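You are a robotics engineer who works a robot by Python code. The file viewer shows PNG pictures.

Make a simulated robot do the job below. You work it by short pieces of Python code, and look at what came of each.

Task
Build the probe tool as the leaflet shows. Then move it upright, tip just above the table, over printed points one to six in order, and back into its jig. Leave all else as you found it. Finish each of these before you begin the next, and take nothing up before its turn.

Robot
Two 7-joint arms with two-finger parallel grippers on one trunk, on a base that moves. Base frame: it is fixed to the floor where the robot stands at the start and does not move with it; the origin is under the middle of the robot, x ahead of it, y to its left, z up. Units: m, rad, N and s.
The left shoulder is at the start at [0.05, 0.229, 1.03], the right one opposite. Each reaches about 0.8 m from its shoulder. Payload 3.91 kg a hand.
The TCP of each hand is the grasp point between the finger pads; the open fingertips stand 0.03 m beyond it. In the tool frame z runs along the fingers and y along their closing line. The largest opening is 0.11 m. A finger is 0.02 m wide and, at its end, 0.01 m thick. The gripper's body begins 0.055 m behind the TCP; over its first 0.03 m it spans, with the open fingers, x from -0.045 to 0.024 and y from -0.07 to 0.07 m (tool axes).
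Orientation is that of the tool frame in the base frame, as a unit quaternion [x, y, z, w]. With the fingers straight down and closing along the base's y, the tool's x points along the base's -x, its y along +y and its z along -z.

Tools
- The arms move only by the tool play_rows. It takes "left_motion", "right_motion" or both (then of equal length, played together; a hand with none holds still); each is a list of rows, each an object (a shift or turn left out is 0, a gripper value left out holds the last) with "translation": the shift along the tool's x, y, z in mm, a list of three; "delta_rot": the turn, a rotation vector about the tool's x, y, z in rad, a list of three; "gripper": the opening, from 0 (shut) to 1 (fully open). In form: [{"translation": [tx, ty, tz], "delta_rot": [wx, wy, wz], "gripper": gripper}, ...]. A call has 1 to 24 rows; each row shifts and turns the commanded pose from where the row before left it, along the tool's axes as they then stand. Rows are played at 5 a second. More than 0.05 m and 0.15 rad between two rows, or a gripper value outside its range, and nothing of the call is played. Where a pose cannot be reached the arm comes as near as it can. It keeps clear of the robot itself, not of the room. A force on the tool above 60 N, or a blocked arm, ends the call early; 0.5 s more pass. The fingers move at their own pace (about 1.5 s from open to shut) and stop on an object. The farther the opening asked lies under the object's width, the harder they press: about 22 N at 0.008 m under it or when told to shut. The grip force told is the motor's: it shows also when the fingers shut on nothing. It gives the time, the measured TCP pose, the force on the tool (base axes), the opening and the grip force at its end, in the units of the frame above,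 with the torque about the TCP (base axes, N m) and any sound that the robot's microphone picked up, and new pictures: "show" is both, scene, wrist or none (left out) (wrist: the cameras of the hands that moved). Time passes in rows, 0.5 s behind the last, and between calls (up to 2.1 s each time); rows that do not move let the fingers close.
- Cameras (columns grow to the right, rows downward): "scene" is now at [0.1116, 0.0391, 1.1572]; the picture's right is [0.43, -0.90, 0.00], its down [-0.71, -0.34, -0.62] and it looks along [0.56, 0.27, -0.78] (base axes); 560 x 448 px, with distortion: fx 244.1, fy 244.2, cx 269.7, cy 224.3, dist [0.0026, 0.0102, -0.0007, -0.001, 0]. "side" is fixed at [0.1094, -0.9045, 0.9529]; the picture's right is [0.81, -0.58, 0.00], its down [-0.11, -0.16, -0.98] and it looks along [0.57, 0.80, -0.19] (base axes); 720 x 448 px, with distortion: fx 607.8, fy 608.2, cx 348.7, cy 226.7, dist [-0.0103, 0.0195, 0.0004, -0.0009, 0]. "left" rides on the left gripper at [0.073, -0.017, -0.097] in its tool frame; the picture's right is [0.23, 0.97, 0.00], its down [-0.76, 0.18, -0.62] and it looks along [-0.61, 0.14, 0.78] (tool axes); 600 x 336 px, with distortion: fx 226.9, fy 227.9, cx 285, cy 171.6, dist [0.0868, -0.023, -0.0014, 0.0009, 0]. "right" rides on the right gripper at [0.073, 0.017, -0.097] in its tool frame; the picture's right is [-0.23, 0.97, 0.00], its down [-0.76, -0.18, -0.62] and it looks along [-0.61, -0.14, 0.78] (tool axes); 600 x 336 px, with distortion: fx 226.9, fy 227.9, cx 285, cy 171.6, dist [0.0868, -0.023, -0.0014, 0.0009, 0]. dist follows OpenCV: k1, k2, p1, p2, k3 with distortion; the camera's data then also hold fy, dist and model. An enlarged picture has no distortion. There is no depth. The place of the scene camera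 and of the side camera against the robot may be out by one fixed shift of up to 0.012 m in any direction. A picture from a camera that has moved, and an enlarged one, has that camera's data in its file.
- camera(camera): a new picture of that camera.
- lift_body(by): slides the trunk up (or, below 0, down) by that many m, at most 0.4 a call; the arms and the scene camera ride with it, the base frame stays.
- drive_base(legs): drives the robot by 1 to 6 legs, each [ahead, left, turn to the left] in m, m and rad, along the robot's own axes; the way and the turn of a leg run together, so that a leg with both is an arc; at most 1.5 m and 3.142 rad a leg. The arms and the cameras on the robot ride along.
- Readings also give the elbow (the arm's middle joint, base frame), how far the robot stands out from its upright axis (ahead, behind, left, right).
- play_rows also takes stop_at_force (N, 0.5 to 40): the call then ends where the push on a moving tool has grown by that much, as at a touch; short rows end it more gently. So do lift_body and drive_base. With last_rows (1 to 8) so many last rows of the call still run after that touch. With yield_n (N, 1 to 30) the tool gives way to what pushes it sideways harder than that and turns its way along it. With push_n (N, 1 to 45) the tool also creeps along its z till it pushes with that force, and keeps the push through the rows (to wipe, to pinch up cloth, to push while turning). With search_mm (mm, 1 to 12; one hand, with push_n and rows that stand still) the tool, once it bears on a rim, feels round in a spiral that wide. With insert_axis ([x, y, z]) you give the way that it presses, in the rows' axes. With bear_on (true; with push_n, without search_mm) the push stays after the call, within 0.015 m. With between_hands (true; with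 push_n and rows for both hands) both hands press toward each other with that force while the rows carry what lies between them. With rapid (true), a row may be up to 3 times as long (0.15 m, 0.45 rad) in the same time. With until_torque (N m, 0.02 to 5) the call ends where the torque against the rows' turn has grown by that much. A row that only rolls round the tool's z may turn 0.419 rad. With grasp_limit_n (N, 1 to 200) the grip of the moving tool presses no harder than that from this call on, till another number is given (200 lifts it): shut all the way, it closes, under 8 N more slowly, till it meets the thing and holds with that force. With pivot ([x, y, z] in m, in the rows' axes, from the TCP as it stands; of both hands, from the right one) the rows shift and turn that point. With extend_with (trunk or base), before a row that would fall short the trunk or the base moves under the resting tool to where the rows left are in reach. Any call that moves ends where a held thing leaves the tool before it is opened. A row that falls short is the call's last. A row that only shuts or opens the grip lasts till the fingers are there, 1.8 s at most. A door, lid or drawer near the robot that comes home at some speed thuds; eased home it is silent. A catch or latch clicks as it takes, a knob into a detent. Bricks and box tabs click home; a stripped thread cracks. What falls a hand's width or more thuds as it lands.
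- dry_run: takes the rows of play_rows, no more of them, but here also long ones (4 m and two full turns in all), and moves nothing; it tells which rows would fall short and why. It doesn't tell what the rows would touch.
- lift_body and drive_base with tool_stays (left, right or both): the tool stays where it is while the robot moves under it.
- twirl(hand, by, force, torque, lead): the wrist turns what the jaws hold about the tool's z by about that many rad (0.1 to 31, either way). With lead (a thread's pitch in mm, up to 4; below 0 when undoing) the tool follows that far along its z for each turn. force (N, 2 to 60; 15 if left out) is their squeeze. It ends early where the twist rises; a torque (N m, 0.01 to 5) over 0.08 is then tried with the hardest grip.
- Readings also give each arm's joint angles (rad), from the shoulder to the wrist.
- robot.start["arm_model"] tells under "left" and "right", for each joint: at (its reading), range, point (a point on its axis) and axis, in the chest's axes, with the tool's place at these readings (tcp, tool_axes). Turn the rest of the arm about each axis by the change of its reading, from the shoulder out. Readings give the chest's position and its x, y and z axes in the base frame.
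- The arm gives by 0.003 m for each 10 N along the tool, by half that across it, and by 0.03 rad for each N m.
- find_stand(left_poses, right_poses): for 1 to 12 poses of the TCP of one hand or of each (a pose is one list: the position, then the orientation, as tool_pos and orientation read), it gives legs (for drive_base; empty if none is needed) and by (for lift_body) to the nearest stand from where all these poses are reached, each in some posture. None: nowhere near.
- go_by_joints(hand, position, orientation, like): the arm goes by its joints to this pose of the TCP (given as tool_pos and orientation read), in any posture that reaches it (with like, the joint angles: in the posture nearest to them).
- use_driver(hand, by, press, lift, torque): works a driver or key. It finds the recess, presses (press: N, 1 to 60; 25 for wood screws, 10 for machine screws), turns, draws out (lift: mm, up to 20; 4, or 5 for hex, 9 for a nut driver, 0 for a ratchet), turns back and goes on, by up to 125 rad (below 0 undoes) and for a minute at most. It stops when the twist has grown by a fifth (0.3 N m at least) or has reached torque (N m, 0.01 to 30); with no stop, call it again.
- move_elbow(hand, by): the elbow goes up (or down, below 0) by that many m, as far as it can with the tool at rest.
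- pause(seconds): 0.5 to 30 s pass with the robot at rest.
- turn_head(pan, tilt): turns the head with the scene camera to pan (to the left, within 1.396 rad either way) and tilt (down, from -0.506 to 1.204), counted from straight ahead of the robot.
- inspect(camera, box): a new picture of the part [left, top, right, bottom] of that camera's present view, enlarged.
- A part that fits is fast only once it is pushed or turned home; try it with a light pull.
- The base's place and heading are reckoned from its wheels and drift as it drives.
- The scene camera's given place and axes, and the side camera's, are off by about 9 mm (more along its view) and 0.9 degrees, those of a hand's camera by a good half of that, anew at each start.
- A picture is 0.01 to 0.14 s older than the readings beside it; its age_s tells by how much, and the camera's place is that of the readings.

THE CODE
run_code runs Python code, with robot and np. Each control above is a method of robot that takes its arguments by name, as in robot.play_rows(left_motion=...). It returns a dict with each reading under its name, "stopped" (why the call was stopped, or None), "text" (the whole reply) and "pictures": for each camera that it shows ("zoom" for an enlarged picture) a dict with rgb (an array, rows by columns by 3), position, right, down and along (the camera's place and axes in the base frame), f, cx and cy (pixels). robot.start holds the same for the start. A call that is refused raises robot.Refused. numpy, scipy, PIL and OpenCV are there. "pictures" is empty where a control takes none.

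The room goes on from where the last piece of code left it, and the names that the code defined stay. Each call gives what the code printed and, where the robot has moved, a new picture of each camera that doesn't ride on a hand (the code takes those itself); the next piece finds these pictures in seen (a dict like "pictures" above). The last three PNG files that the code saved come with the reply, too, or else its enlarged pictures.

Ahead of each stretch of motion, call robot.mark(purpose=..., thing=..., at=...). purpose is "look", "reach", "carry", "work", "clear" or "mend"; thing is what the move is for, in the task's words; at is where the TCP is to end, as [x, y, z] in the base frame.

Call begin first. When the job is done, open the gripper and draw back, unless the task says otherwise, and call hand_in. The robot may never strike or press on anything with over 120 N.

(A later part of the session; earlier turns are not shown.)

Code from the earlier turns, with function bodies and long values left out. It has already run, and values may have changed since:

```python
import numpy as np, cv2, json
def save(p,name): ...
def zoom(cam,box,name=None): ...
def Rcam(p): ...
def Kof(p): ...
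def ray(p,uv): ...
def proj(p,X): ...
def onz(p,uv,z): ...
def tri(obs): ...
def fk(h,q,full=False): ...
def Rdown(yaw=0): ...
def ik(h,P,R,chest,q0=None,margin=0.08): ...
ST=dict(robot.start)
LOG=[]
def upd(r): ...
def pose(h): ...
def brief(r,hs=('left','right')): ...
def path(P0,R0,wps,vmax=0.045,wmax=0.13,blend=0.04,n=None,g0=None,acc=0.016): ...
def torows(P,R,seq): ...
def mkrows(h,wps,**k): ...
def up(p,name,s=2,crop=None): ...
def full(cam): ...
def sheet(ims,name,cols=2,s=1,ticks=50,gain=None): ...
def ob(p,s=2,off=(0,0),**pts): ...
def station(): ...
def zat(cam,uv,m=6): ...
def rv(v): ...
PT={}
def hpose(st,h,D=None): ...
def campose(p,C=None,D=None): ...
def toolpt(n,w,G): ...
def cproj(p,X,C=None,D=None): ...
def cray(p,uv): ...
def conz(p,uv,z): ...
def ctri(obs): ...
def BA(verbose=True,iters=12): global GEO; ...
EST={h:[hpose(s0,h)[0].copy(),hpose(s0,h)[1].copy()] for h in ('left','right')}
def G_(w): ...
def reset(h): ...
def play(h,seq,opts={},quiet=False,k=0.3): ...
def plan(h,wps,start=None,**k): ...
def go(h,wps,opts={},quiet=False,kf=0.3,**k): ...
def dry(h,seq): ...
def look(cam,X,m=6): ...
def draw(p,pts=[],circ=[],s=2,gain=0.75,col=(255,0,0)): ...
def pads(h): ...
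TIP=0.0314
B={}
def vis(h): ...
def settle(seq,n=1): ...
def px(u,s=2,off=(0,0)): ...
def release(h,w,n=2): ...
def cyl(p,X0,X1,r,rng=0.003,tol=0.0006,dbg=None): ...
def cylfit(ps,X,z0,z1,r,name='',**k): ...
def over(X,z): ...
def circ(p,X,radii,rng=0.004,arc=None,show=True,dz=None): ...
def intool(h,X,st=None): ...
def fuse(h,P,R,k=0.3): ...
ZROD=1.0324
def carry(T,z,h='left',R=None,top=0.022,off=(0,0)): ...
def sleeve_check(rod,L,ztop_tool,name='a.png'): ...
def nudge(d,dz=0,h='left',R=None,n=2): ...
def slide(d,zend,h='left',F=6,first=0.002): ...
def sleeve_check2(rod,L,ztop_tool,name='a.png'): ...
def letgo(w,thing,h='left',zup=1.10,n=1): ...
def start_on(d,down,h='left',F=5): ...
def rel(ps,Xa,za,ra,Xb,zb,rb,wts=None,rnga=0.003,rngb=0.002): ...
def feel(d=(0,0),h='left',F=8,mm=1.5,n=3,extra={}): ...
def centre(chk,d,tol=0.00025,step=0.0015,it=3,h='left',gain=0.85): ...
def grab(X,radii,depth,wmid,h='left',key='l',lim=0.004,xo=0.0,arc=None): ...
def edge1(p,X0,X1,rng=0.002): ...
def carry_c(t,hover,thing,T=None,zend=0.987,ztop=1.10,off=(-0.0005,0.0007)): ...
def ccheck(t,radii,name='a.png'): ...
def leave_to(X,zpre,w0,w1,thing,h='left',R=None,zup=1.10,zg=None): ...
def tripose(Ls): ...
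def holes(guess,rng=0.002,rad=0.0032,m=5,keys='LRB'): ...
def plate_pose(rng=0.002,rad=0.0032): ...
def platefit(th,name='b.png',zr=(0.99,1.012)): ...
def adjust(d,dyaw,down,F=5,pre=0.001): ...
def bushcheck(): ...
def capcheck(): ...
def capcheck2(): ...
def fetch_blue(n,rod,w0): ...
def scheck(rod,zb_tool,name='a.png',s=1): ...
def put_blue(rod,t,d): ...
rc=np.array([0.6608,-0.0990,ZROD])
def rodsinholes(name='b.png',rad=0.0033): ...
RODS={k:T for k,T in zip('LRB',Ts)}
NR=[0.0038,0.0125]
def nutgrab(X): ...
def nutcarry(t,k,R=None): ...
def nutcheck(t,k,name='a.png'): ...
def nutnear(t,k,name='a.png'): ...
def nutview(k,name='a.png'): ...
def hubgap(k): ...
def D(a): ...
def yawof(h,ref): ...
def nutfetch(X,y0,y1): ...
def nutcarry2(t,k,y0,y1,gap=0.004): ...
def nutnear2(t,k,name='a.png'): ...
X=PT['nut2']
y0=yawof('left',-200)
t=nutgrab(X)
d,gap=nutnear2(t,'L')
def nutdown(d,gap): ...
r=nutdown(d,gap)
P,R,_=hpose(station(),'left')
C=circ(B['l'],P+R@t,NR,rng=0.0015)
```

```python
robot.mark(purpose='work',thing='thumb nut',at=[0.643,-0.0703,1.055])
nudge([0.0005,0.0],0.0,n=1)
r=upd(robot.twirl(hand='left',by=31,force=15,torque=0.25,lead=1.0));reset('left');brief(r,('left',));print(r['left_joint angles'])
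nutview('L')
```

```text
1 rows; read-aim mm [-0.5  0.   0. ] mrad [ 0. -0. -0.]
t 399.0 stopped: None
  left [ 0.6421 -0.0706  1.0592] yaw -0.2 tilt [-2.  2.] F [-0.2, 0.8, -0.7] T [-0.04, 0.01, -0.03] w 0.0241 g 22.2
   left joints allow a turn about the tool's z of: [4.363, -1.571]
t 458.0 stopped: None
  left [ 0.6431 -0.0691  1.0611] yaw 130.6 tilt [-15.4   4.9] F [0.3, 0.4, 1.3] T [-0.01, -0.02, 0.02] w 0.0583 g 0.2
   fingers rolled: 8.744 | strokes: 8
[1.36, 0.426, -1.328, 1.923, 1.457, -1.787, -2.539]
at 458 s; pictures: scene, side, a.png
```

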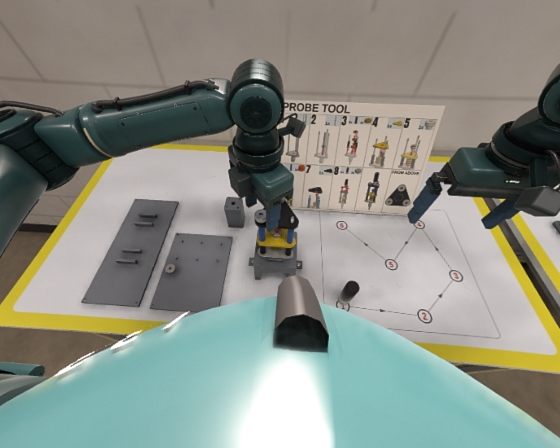

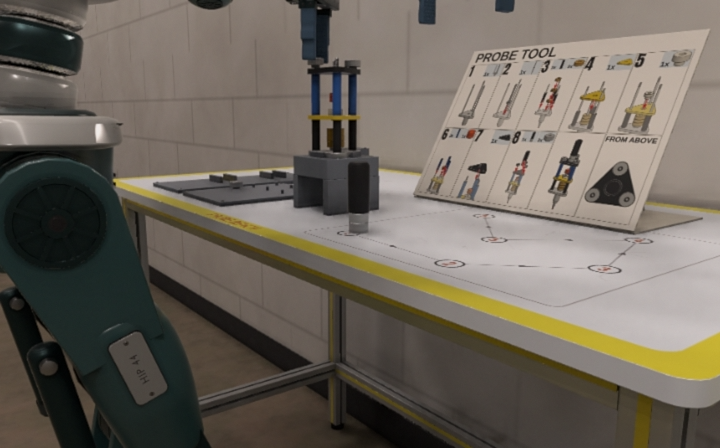

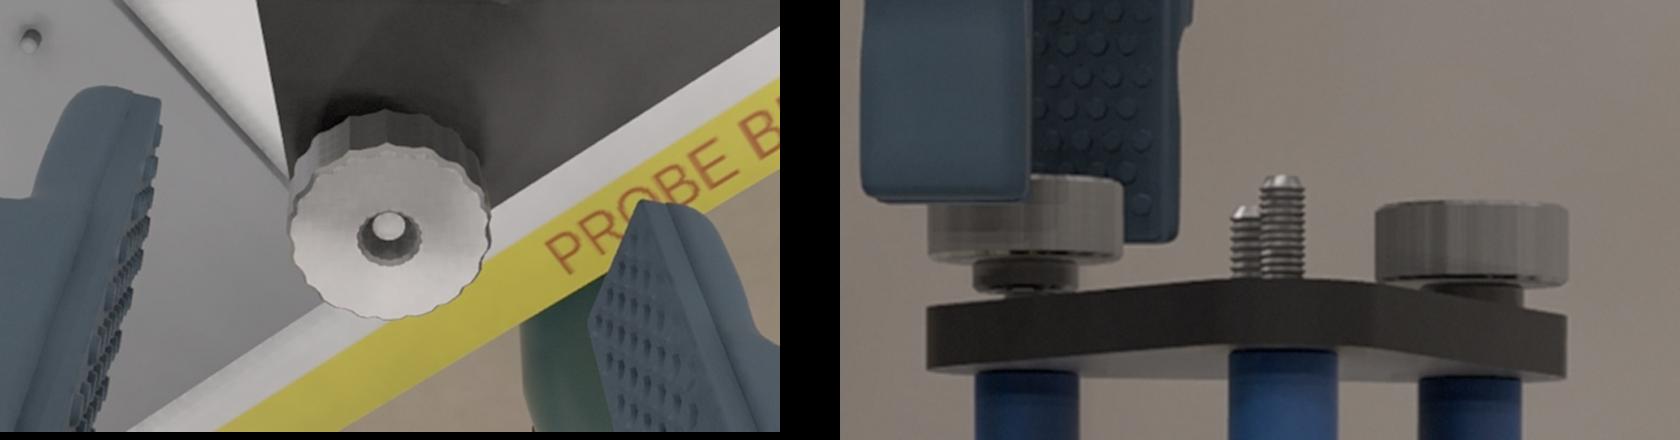

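```python
print(LOG[-1]['text'][-400:])
def nuttop(k):
    B['d']=look('side',over(rc,1.025));T=RODS[k];o,_=campose(B['d']);v=T-o;v[2]=0;v/=np.linalg.norm(v);n_=np.array([-v[1],v[0],0]);return v,n_
P,R,_=hpose(station(),'left');B['l']=look('left',over(RODS['L'],1.035),5)
C=circ(B['l'],over(RODS['L'],1.0353),NR,rng=0.003);S=circ(B['l'],over(C,ZROD),[0.002],rng=0.0012);print(C,S,intool('left',C)*1e3,'tcp',P)
B['s']=look('scene',over(rc,1.02));B['d']=look('side',over(rc,1.025))
sheet([draw(B['l'],[C,S]+pads('left'),s=1.1),draw(B['s'],pads('left'),s=1),draw(B['d'],pads('left'),s=1.3)[100:430,150:800]],'a.png',cols=2)
```

```text
es: [0.956, 0.991, -0.712, 2.117, 1.447, -2.007, 0.956]
right_elbow: [0.4649, -0.6016, 1.1552]
trunk travel left (down, up): [-0.468, 0.035]
robot x, y, heading: [0.2618, -0.121, 0.004]
stands out: [0.473, 0.295, 0.4, 0.554]
chest position: [0.259, -0.1202, 1.2472]
chest axes: [[1.0, 0.0002, 0.0], [-0.0002, 1.0, 0.0], [0.0, 0.0, 1.0]]
head pan, tilt: [0.099, 0.949]
fingers rolled: 8.744
strokes: 8
circ left d [-0.26  0.45] r [ 3.96 12.22] q 2.06
circ left d [-0.07  0.03] r [2.] q 1.58
[ 0.6431 -0.0691  1.0353] [ 0.6431 -0.0691  1.0324] [ 0.4121 -0.2261 25.7958] tcp [ 0.6431 -0.0691  1.0611]
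at 458 s; pictures: a.png
```

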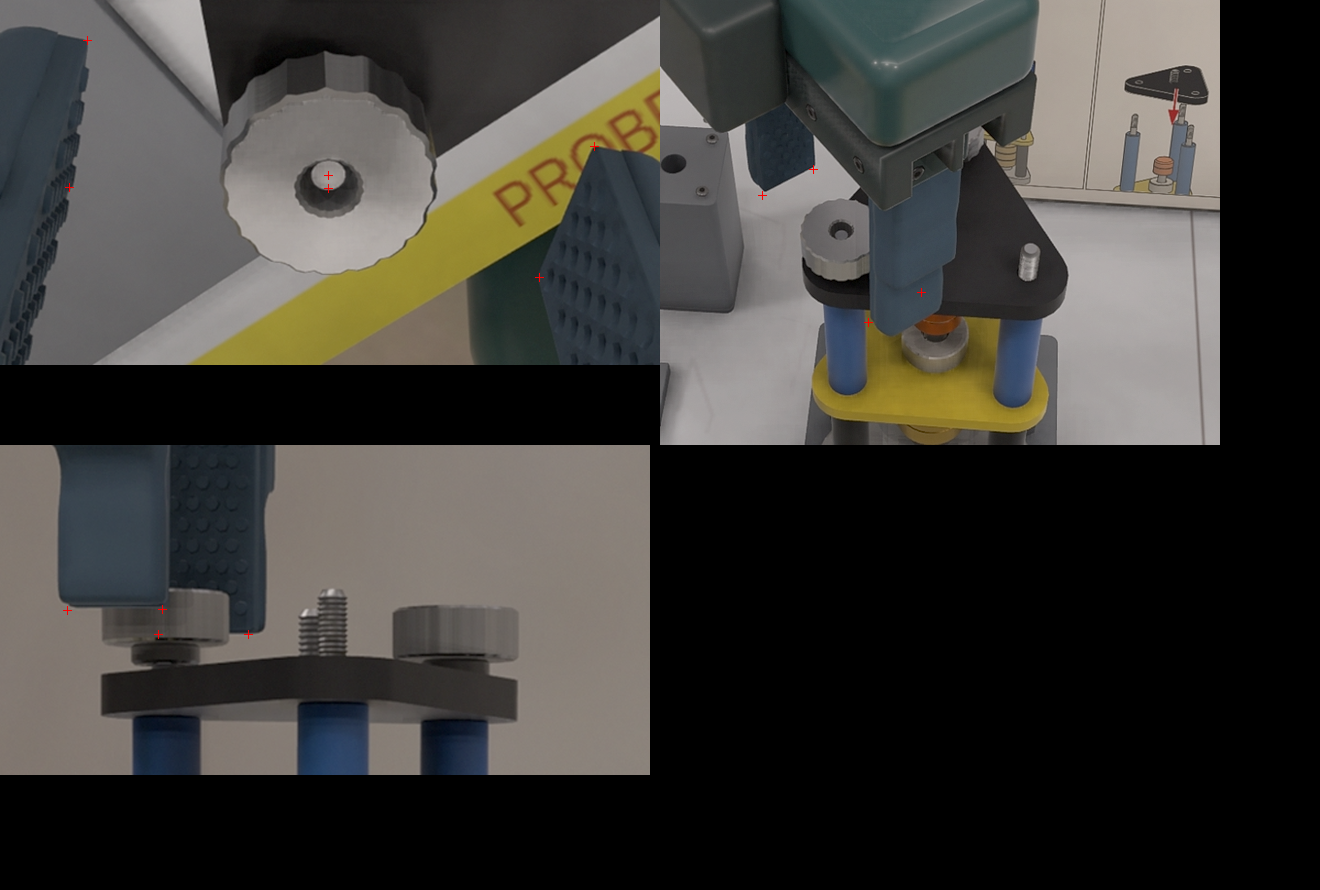

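```python
def roll(h,ang,opts={},pre=[],post=[],step=0.415):
    n=int(np.ceil(abs(ang)/step));rows=list(pre)+[{'delta_rot':[0,0,float(ang/n)]} for _ in range(n)]+list(post)
    q0=ST[h+'_joint angles'][6];r=upd(robot.play_rows(**{h+'_motion':rows},**opts));reset(h)
    print('roll %.2f: j7 %.2f -> %.2f'%(ang,q0,ST[h+'_joint angles'][6]),end=' ');brief(r,(h,));return r
robot.mark(purpose='work',thing='thumb nut',at=[0.643,-0.0693,1.0565])
P,R=EST['left'];y0=yawof('left',-220);R1=D(y0);piv=P+R@[0,0,0.029];P1=piv-[0,0,0.0042]-R1@[0,0,0.029]
play('left',[(P,R,G_(0.036)),((P+P1)/2,R1,G_(0.030)),(P1,R1,G_(0.030))],k=0.5)
r=roll('left',-4.8,dict(until_torque=0.12))
nutview('L')
P,R,_=hpose(station(),'left');C=circ(B['l'],over(RODS['L'],1.0353),NR,rng=0.003);print(intool('left',C)*1e3)
```

```text
3 rows; read-aim mm [-0.3 -0.8  0.2] mrad [-2.7 -1.   2.6]
t 459.5 stopped: None
  left [ 0.6424 -0.0698  1.0571] yaw 130.7 tilt [ 1.  -2.7] F [0.1, 0.1, -0.2] T [0.04, 0.02, -0.01] w 0.0301 g 0.1
   left joints allow a turn about the tool's z of: [0.349, -5.585]
roll -4.80: j7 -2.52 -> 2.28 t 462.4 stopped: None
  left [ 0.6428 -0.0694  1.0568] yaw 45.9 tilt [1.1 2.6] F [-0.8, 0.4, -0.2] T [0.0, 0.02, -0.01] w 0.0301 g 0.0
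   left joints allow a turn about the tool's z of: [5.236, -0.698]
circ left d [-0.88 -0.29] r [ 3.4  12.46] q 2.16
[ 0.594  -0.1582 21.4984]
at 462 s; pictures: scene, side, a.png
```

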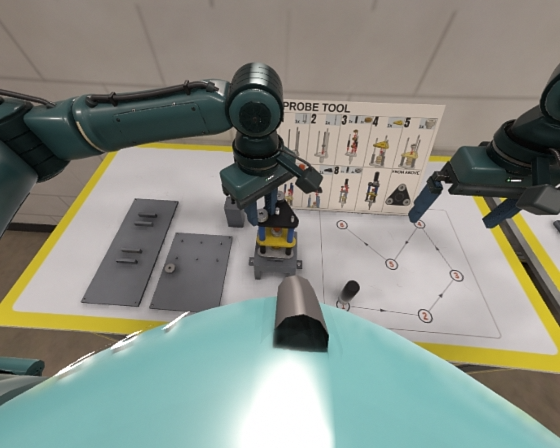

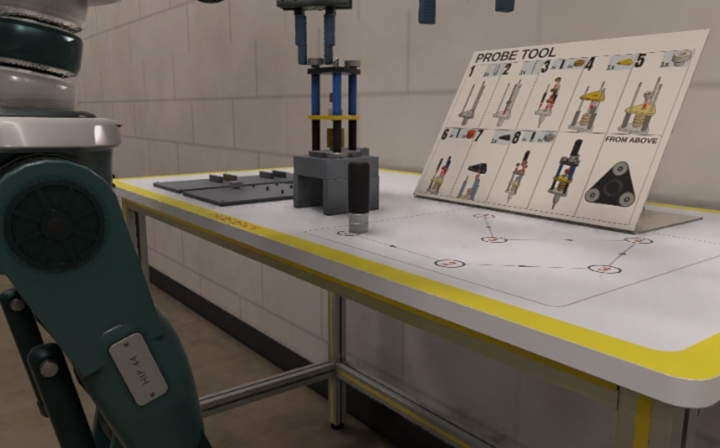

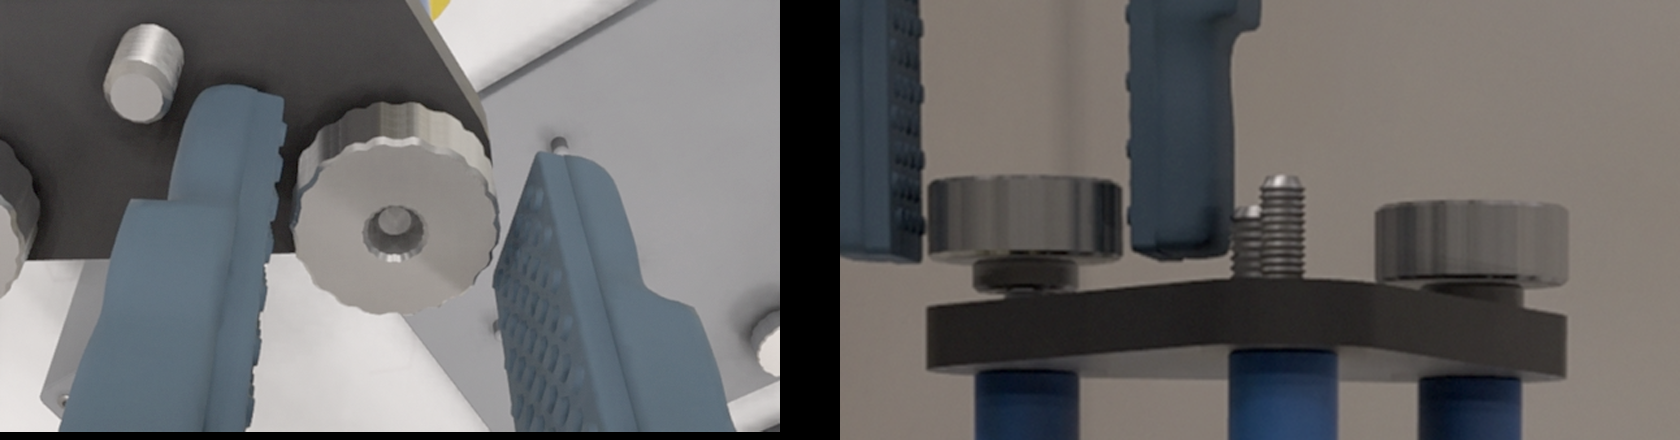

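```python
SHUT=[{'gripper':0.0}]
def stroke(h,ang,tq=0.15,step=0.415): return roll(h,ang,dict(until_torque=tq),pre=SHUT,step=step)
def back(h,w,ang=None,j=2.3):
    q=ST[h+'_joint angles'][6];a=-(j-q) if h=='left' else -(q+j)
    return roll(h,a if ang is None else ang,dict(until_torque=0.12),pre=[{'gripper':G_(w)}])
for i in range(3):
    r=stroke('left',4.7)
    if r['stopped']: break
    r=back('left',0.030)
    if r['stopped']: break
nutview('L')
```

```text
roll 4.70: j7 2.28 -> -2.42 t 465.8 stopped: None
  left [ 0.6422 -0.0699  1.0566] yaw 136.5 tilt [-1.1  2.6] F [-0.1, -0.3, 0.6] T [0.01, 0.04, 0.01] w 0.0242 g 22.3
   left joints allow a turn about the tool's z of: [0.524, -5.411]
roll -4.72: j7 -2.42 -> 2.29 t 469.0 stopped: None
  left [ 0.6433 -0.0699  1.0575] yaw 47.2 tilt [1.8 0.8] F [0.7, -0.1, -0.2] T [-0.02, 0.02, -0.01] w 0.03 g 0.2
   left joints allow a turn about the tool's z of: [5.236, -0.698]
roll 4.70: j7 2.29 -> -2.40 t 472.8 stopped: None
  left [ 0.643  -0.0699  1.0569] yaw 137.8 tilt [0.7 1.9] F [-0.3, -0.9, -2.1] T [-0.01, 0.03, -0.01] w 0.0243 g 22.6
   left joints allow a turn about the tool's z of: [0.524, -5.411]
roll -4.70: j7 -2.40 -> 2.29 t 476.9 stopped: None
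  left [ 0.6429 -0.0703  1.0574] yaw 46.9 tilt [0. 0.] F [1.0, -0.4, -0.7] T [-0.02, 0.01, 0.03] w 0.0301 g 0.1
   left joints allow a turn about the tool's z of: [5.236, -0.698]
roll 4.70: j7 2.29 -> -2.40 t 480.7 stopped: None
  left [ 0.6436 -0.0692  1.0564] yaw 137.8 tilt [-0.4  4.5] F [0.3, -0.1, 0.2] T [0.01, -0.07, 0.04] w 0.024 g 21.9
   left joints allow a turn about the tool's z of: [0.524, -5.411]
roll -4.70: j7 -2.40 -> 2.29 t 484.4 stopped: None
  left [ 0.6424 -0.0695  1.0576] yaw 46.7 tilt [ 0.8 -1.8] F [0.1, -0.1, -0.2] T [0.02, 0.03, 0.02] w 0.03 g 0.1
   left joints allow a turn about the tool's z of: [5.236, -0.698]
at 484 s; pictures: scene, side, a.png
```

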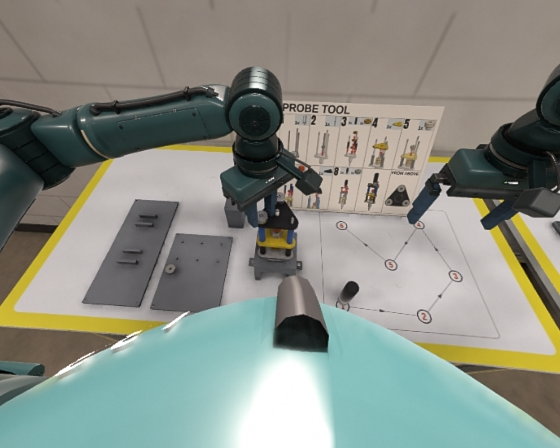

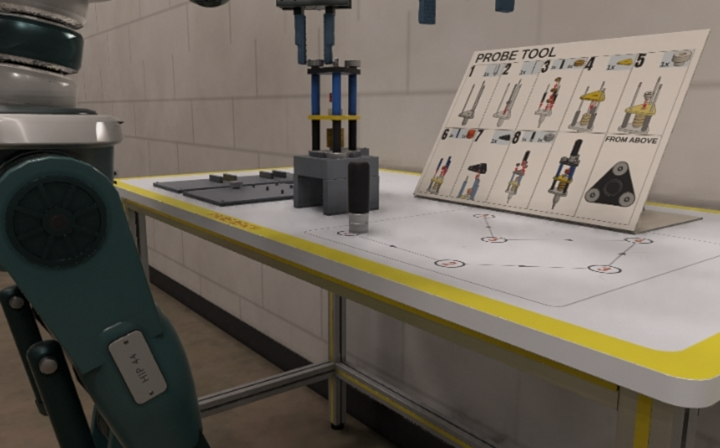

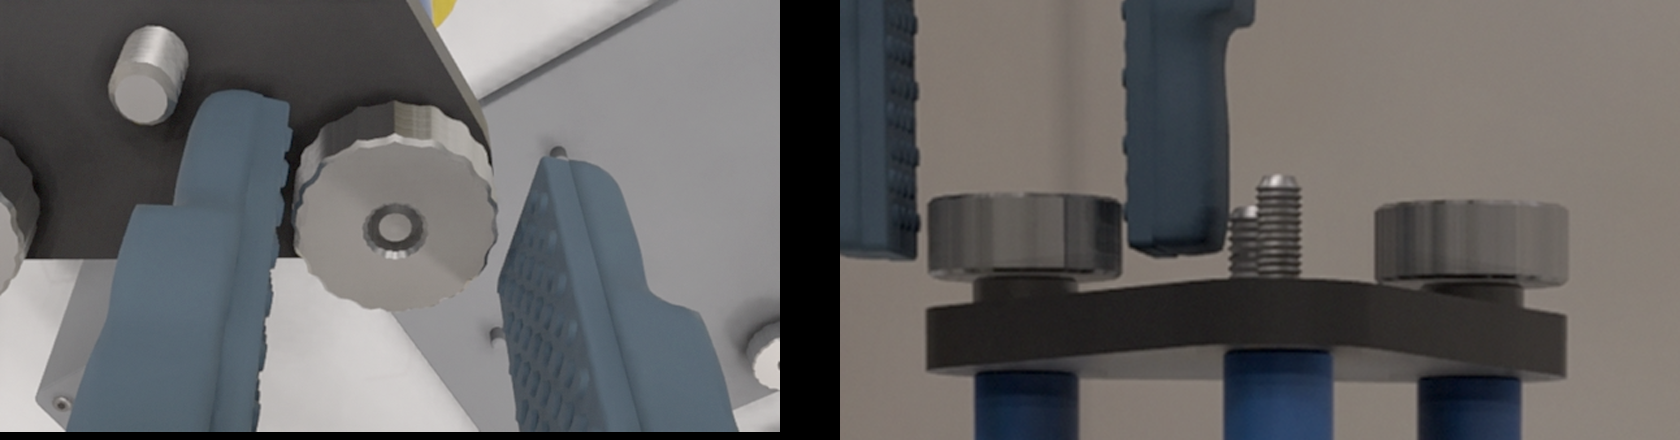

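```python
r=stroke('left',4.4,tq=0.2,step=0.2)
nutview('L')
```

```text
roll 4.40: j7 2.29 -> -1.38 t 490.6 stopped: stopped in row 20 (left hand): the torque grew by the amount asked; the commanded pose is now the measured one
  left [ 0.6427 -0.0695  1.0567] yaw -163.9 tilt [0. 0.] F [-1.8, -0.5, -1.3] T [0.02, 0.02, -0.08] w 0.0243 g 21.9
   left joints allow a turn about the tool's z of: [1.571, -4.363] | stopped in row 20 (left hand): the torque grew by the amount asked; the commanded pose is now the measured one
at 491 s; pictures: scene, side, a.png
```

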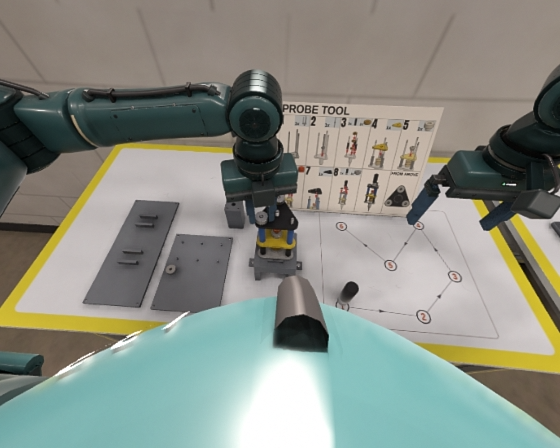

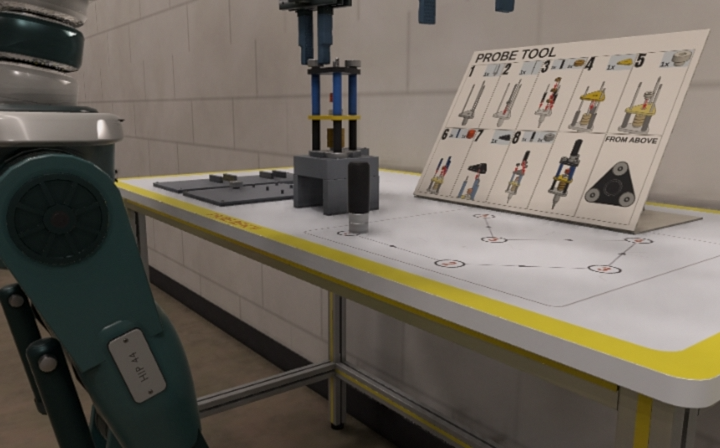

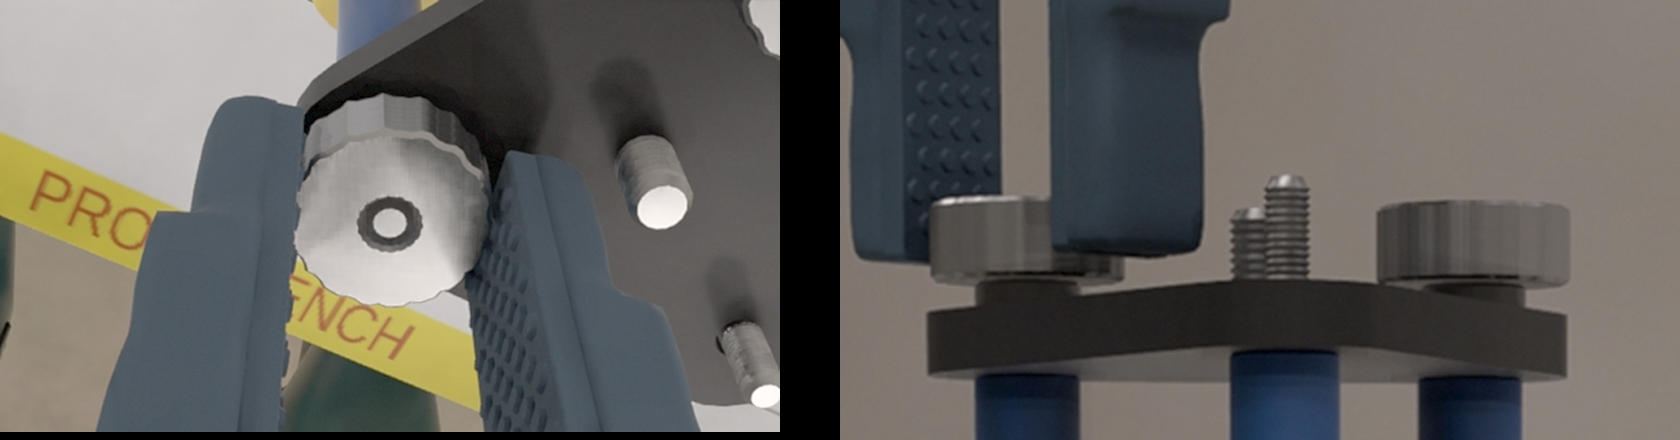

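```python
letgo(0.031,'thumb nut',zup=1.105)
def nutfetch(X,y0,y1):
    P=EST['left'][0].copy();d=X-P;d[2]=0;d/=np.linalg.norm(d);zp=X[2]+TIP+0.005
    robot.mark(purpose='reach',thing='thumb nut',at=[float(v) for v in over(X,X[2]+TIP-0.008)])
    seq=plan('left',[(over(P,1.105),D(y0),G_(0.031)),(over(X-0.012*d,1.09),D(y0+0.6*(y1-y0)),G_(0.038)),(over(X,zp+0.04),D(y1)),(over(X,zp),)],blend=[0.02,0.08,0.02],vmax=0.04,wmax=0.14,acc=0.011)
    play('left',settle(seq),k=0.5)
X=PT['nut1'];y0=yawof('left',-160);print(y0)
nutfetch(X,y0,-55)
t=nutgrab(X)
RODS['R']=RODS['R']+[0.0004,-0.0004,0]
nutcarry2(t,'R',-55,38)
d,gap=nutnear2(t,'R')
```

```text
-163.90187659665102
21 rows; read-aim mm [ 0.4  0.2 -1. ] mrad [ 0.9  1.8 -0.5]
t 495.6 stopped: None
  left [0.6113 0.168  0.8564] yaw -55.0 tilt [-1.8  0.9] F [-0.5, 0.2, 0.6] T [-0.01, 0.02, -0.02] w 0.0379 g 0.1
   left joints allow a turn about the tool's z of: [3.142, -3.142]
circ left d [-1.64  1.26] r [ 3.96 12.3 ] q 1.69
part - hand mm [-1.95  1.07 -0.  ]
4 rows; read-aim mm [ 0.6 -0.1  1.6] mrad [ 0.5  0.9 -0.2]
t 496.9 stopped: None
  left [0.61   0.1688 0.846 ] yaw -55.0 tilt [-1.8  0.9] F [-0.3, 1.3, -0.2] T [0.0, -0.02, 0.0] w 0.0245 g 22.6
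   left joints allow a turn about the tool's z of: [3.142, -3.142]
circ left d [-1.23  0.59] r [ 3.64 12.42] q 1.59
in tool [-0.17 -0.44 25.05]
18 rows; read-aim mm [ 2.1 -0.6  0.5] mrad [-3.8 -1.3  7.5]
t 500.9 stopped: None
  left [ 0.6465 -0.1295  1.0759] yaw 38.4 tilt [ 1.3 -3.8] F [-0.8, -0.3, -0.5] T [0.05, -0.03, -0.03] w 0.0244 g 22.0
   left joints allow a turn about the tool's z of: [5.061, -0.873]
circ scene d [-0.1  1. ] r [ 3.32 12.34] q 1.84
side 2.33 (r 6.90 2.62) scene 0.40 (r 3.02) gap 3.3 => rod - nut [-2.44  0.55] scene circle only [-2.16 -0.09]
at 501 s; pictures: scene, side, a.png
```

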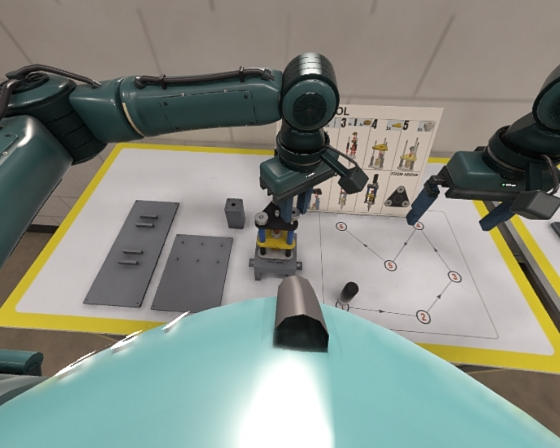

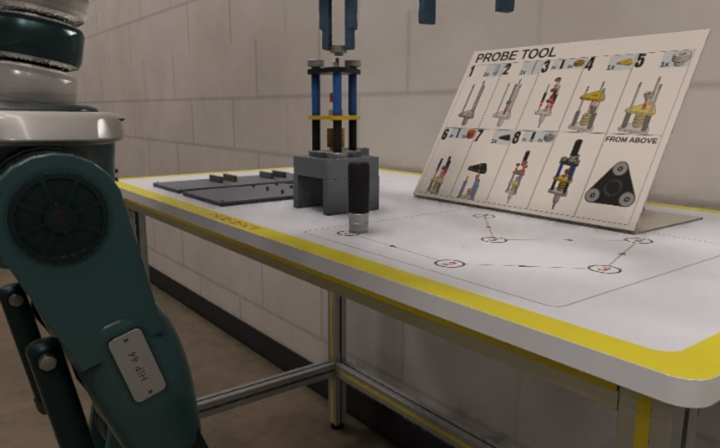

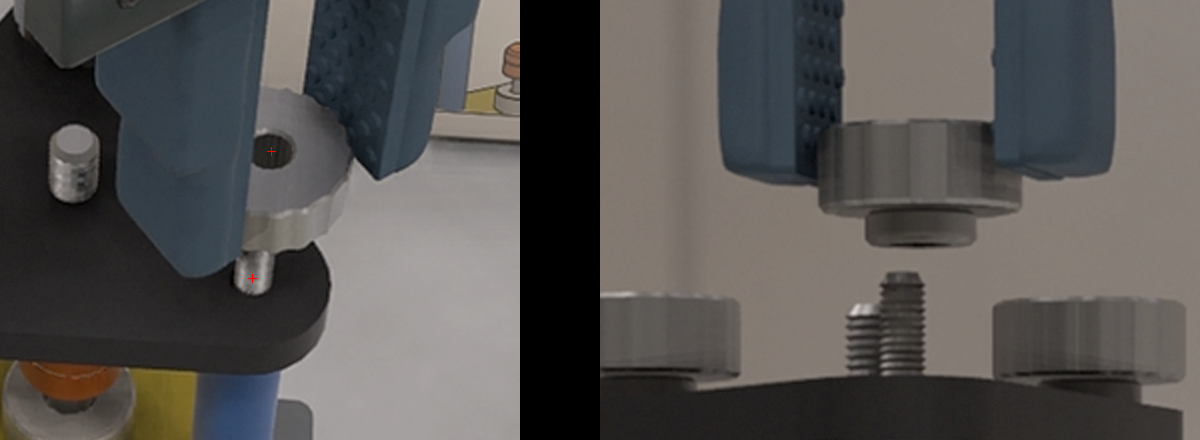

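```python
P,R=EST['left'];play('left',[(P+[0.6*d[0],0.6*d[1],-0.0003],R,None)],k=0,quiet=True)
r=nutdown(d*0.36,gap)
nutview('R')
P,R,_=hpose(station(),'left');C=circ(B['l'],P+R@t,NR,rng=0.0015);print(intool('left',C)*1e3, ST['left_joint angles'])
```

```text
8 rows; read-aim mm [-1.1  0.5  3.8] mrad [-4.4  0.6  1.2]
t 503.7 stopped: stopped in row 8 (left hand): the force on the tool changed by as much as was asked; the commanded pose now lies on the row's line, as far along as the tool got
  left [ 0.6421 -0.1282  1.0635] yaw 38.3 tilt [ 0.1 -6.3] F [0.7, -2.2, 0.3] T [-0.11, -0.02, 0.0] w 0.0244 g 21.9
   left joints allow a turn about the tool's z of: [5.061, -0.873] | stopped in row 8 (left hand): the force on the tool changed by as much as was asked; the commanded pose now lies on the row's line, as far along as the tool got
went down 0.011873832809947915 expected 0.013006331474323132
circ left d [0.1  0.05] r [ 3.44 12.38] q 1.89
[-0.2803 -0.4635 25.0474] [1.466, 0.265, -1.464, 1.813, 1.491, -1.665, 2.208]
at 504 s; pictures: scene, side, a.png
```

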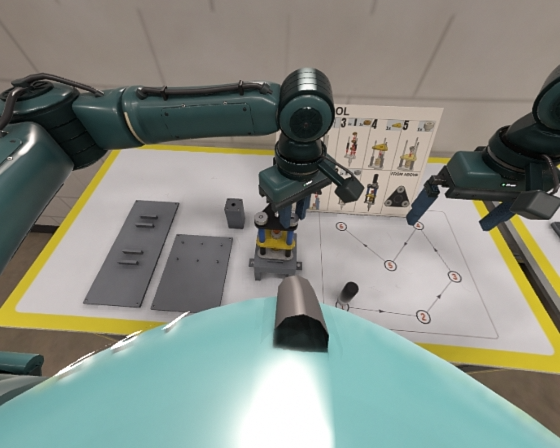

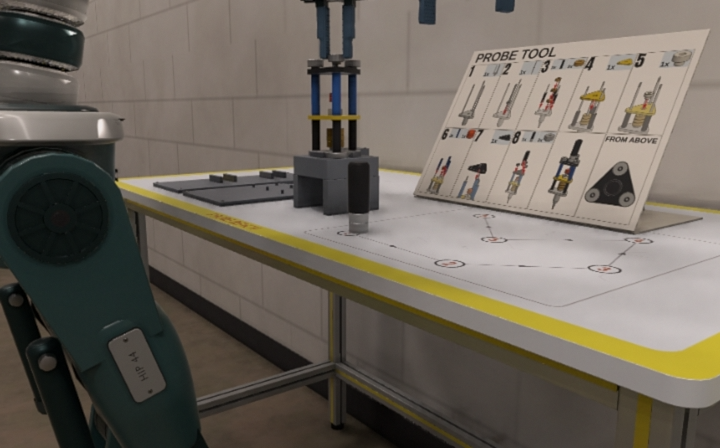

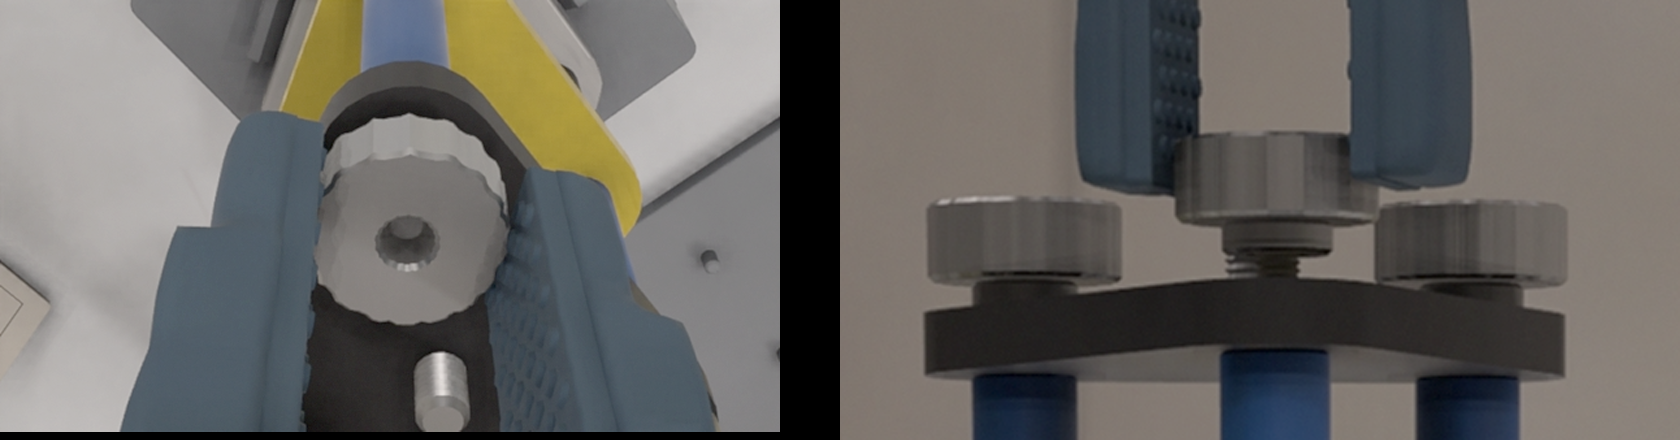

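```python
robot.mark(purpose='work',thing='thumb nut',at=[0.643,-0.129,1.057])
P,R=EST['left'];play('left',[(P+[0.0005,-0.0007,-0.0008],D(yawof('left',38)),None)],k=0)
r=roll('left',4.6,dict(until_torque=0.15))
nutview('R')
```

```text
1 rows; read-aim mm [-0.1  1.1  1.1] mrad [ 0.  0. -0.]
t 504.1 stopped: None
  left [ 0.6425 -0.1278  1.0638] yaw 38.3 tilt [0. 0.] F [-0.2, -1.7, 0.5] T [-0.14, -0.06, -0.01] w 0.0244 g 22.3
   left joints allow a turn about the tool's z of: [5.061, -0.873]
roll 4.60: j7 2.20 -> -2.39 t 506.9 stopped: None
  left [ 0.6435 -0.1282  1.0626] yaw 134.7 tilt [3.4 2.9] F [0.4, -1.4, -2.7] T [-0.07, -0.01, 0.01] w 0.0244 g 22.3
   left joints allow a turn about the tool's z of: [0.524, -5.411]
at 507 s; pictures: scene, side, a.png
```

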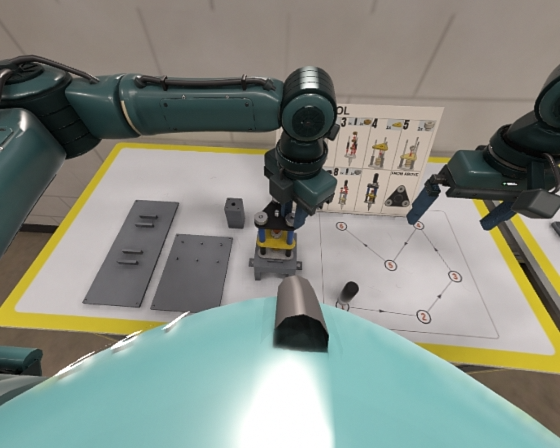

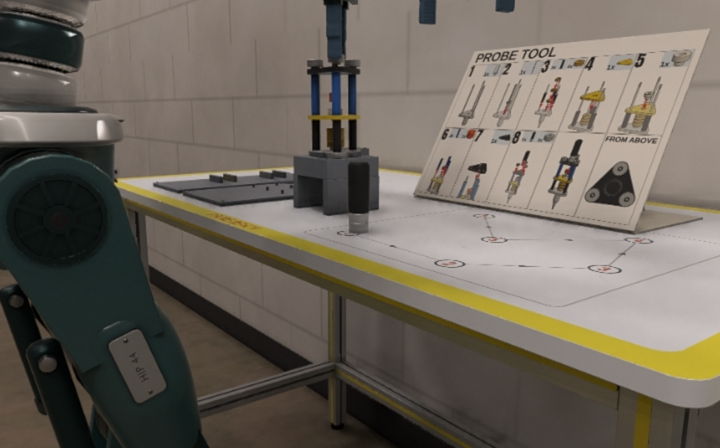

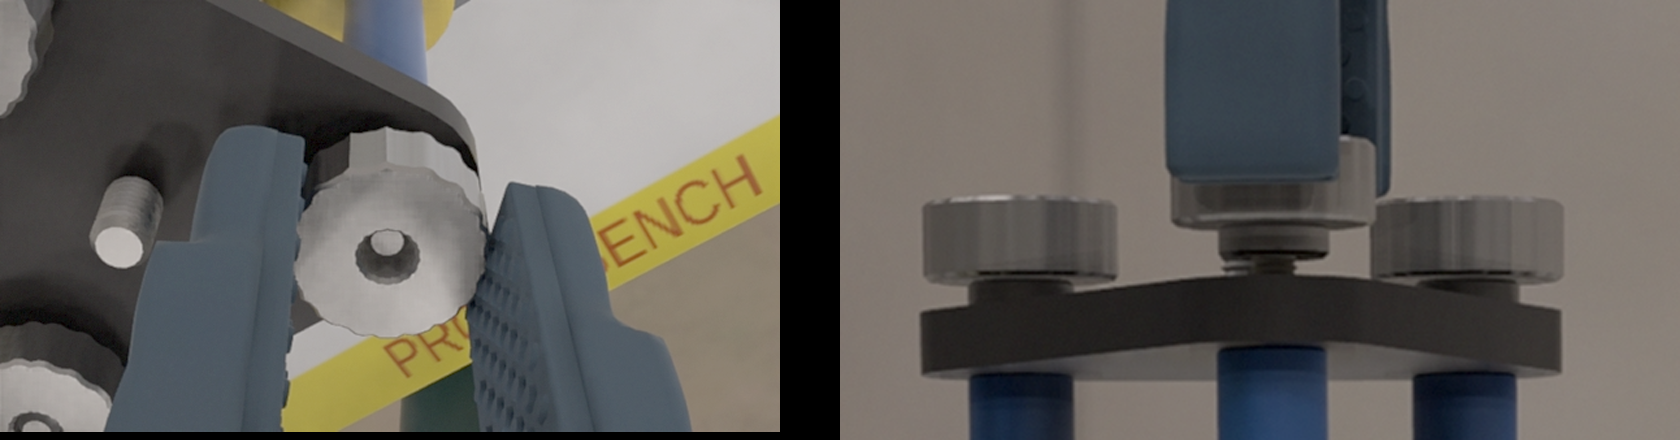

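```python
P,R=EST['left'];play('left',[(P,R,G_(0.0305)),(P+[0.0003,-0.0006,-0.003],R,G_(0.0305))],k=0,quiet=True)
B['l']=look('left',over(RODS['R'],1.036),4);C=circ(B['l'],over(RODS['R'],1.0362),NR,rng=0.003);P1,R1,_=hpose(station(),'left');dd=C-(P1+R1@[0,0,P1[2]-C[2]]);print('nut - hand',dd*1e3,C)
P,R=EST['left'];play('left',[(P+[0.6*dd[0],0.6*dd[1],-0.0022],R,None)],k=0)
r=back('left',0.030)
for i in range(4):
    if r['stopped']: break
    r=stroke('left',4.7)
    if r['stopped']: break
    r=back('left',0.030)
nutview('R')
```

```text
circ left d [-0.58  0.14] r [ 4.   12.34] q 2.24
nut - hand [ 0.5252  0.1444 -0.0002] [ 0.6441 -0.1288  1.0362]
1 rows; read-aim mm [-0.3  0.   0.4] mrad [0. 0. 0.]
t 508.8 stopped: None
  left [ 0.6438 -0.1287  1.0578] yaw 134.7 tilt [3.4 2.9] F [0.1, 0.5, 0.1] T [-0.01, 0.01, -0.01] w 0.0302 g 0.1
   left joints allow a turn about the tool's z of: [0.524, -5.411]
roll -4.69: j7 -2.39 -> 2.30 t 511.9 stopped: None
  left [ 0.644  -0.1283  1.0574] yaw 43.9 tilt [0.4 4.5] F [0.2, -1.4, -0.2] T [-0.05, -0.03, 0.0] w 0.0302 g 0.0
   left joints allow a turn about the tool's z of: [5.236, -0.698]
roll 4.70: j7 2.30 -> -2.40 t 515.2 stopped: None
  left [ 0.645  -0.1299  1.0562] yaw 134.4 tilt [1.6 3.7] F [-1.1, 0.4, 0.2] T [-0.07, 0.03, 0.04] w 0.0243 g 22.1
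   left joints allow a turn about the tool's z of: [0.524, -5.411]
roll -4.70: j7 -2.40 -> 2.31 t 518.5 stopped: None
  left [ 0.6453 -0.1302  1.0566] yaw 44.3 tilt [2.5 9.7] F [0.6, -0.3, -0.2] T [-0.01, 0.0, -0.01] w 0.03 g 0.1
   left joints allow a turn about the tool's z of: [5.236, -0.698]
roll 4.70: j7 2.31 -> -2.40 t 522.3 stopped: None
  left [ 0.6452 -0.1299  1.0559] yaw 134.5 tilt [4.2 4.8] F [0.5, 0.3, -2.6] T [-0.1, -0.04, -0.05] w 0.0243 g 21.9
   left joints allow a turn about the tool's z of: [0.524, -5.411]
roll -4.70: j7 -2.40 -> 2.29 t 526.4 stopped: None
  left [ 0.6437 -0.1296  1.056 ] yaw 43.5 tilt [0.4 4.5] F [0.3, -0.2, 0.3] T [0.01, 0.0, -0.02] w 0.0302 g 0.0
   left joints allow a turn about the tool's z of: [5.236, -0.698]
roll 4.70: j7 2.29 -> -2.40 t 530.4 stopped: None
  left [ 0.6435 -0.1282  1.0566] yaw 134.5 tilt [0.5 6.3] F [0.9, 0.1, -2.6] T [-0.09, 0.09, 0.01] w 0.0243 g 22.2
   left joints allow a turn about the tool's z of: [0.524, -5.411]
roll -4.70: j7 -2.40 -> 2.29 t 534.3 stopped: None
  left [ 0.6437 -0.1301  1.058 ] yaw 43.2 tilt [0.8 8.9] F [0.9, 0.0, -0.2] T [0.0, 0.02, 0.01] w 0.03 g 0.1
   left joints allow a turn about the tool's z of: [5.236, -0.698]
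roll 4.70: j7 2.29 -> -2.40 t 537.7 stopped: None
  left [ 0.6441 -0.1286  1.0577] yaw 134.0 tilt [5.2 2.1] F [-1.9, 0.4, 0.3] T [0.03, 0.08, 0.03] w 0.0242 g 22.3
   left joints allow a turn about the tool's z of: [0.524, -5.411]
roll -4.71: j7 -2.40 -> 2.30 t 540.9 stopped: None
  left [ 0.6449 -0.1289  1.0577] yaw 43.8 tilt [ 4.4 10.4] F [0.2, -0.1, -0.5] T [-0.03, 0.0, 0.01] w 0.0302 g 0.0
   left joints allow a turn about the tool's z of: [5.236, -0.698]
at 541 s; pictures: scene, side, a.png
```

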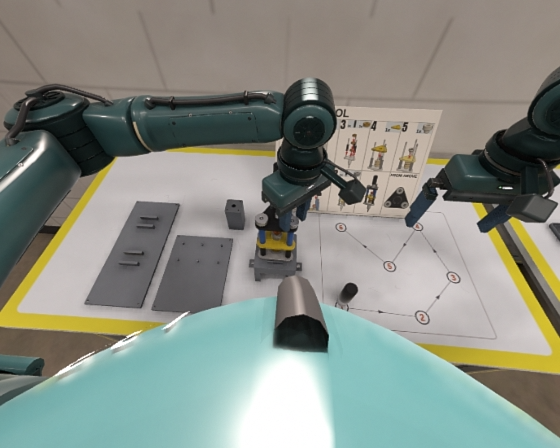

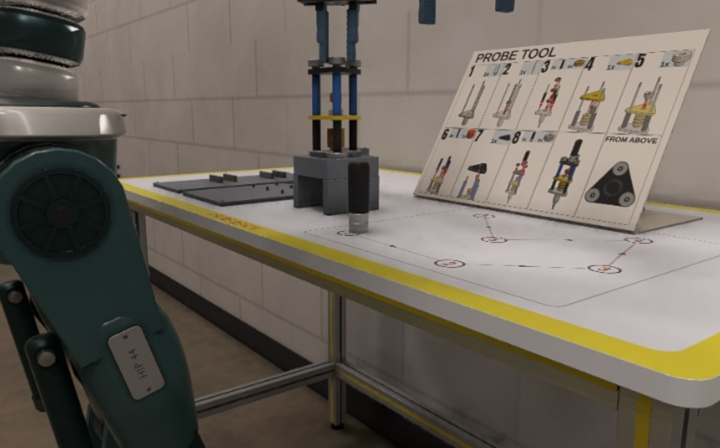

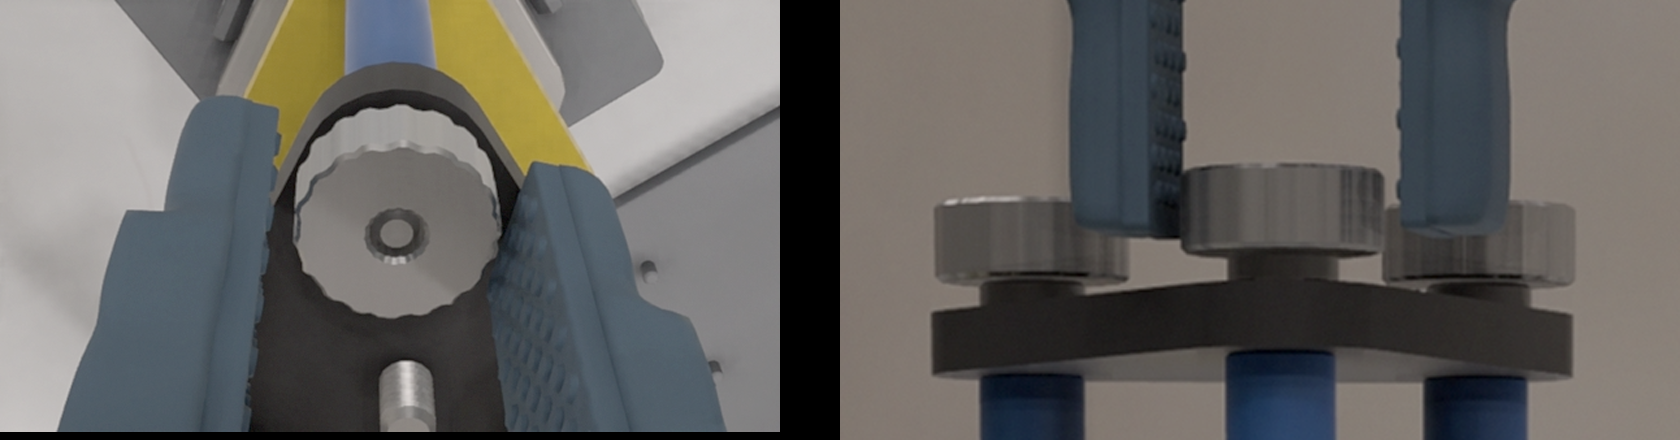

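```python
r=stroke('left',4.4,tq=0.2,step=0.2)
nutview('R')
HX=PT['handle'];print(HX)
B['s']=look('scene',HX-[0,0,0.04]);B['d']=look('side',HX-[0,0,0.045],4.5)
sheet([draw(B['s'],[HX,over(HX,0.7988)],s=1.3),draw(B['d'],[HX,over(HX,0.7988)],s=1.3)],'b.png',cols=2)
```

```text
roll 4.40: j7 2.30 -> -0.80 t 547.8 stopped: stopped in row 17 (left hand): the torque grew by the amount asked; the commanded pose is now the measured one
  left [ 0.6446 -0.1281  1.0554] yaw -133.9 tilt [2.9 3.4] F [-0.4, -0.7, 0.0] T [-0.01, -0.07, -0.07] w 0.0242 g 22.3
   left joints allow a turn about the tool's z of: [2.094, -3.84] | stopped in row 17 (left hand): the torque grew by the amount asked; the commanded pose is now the measured one
[ 0.5787 -0.2729  0.8904]
at 548 s; pictures: scene, side, a.png, b.png
```

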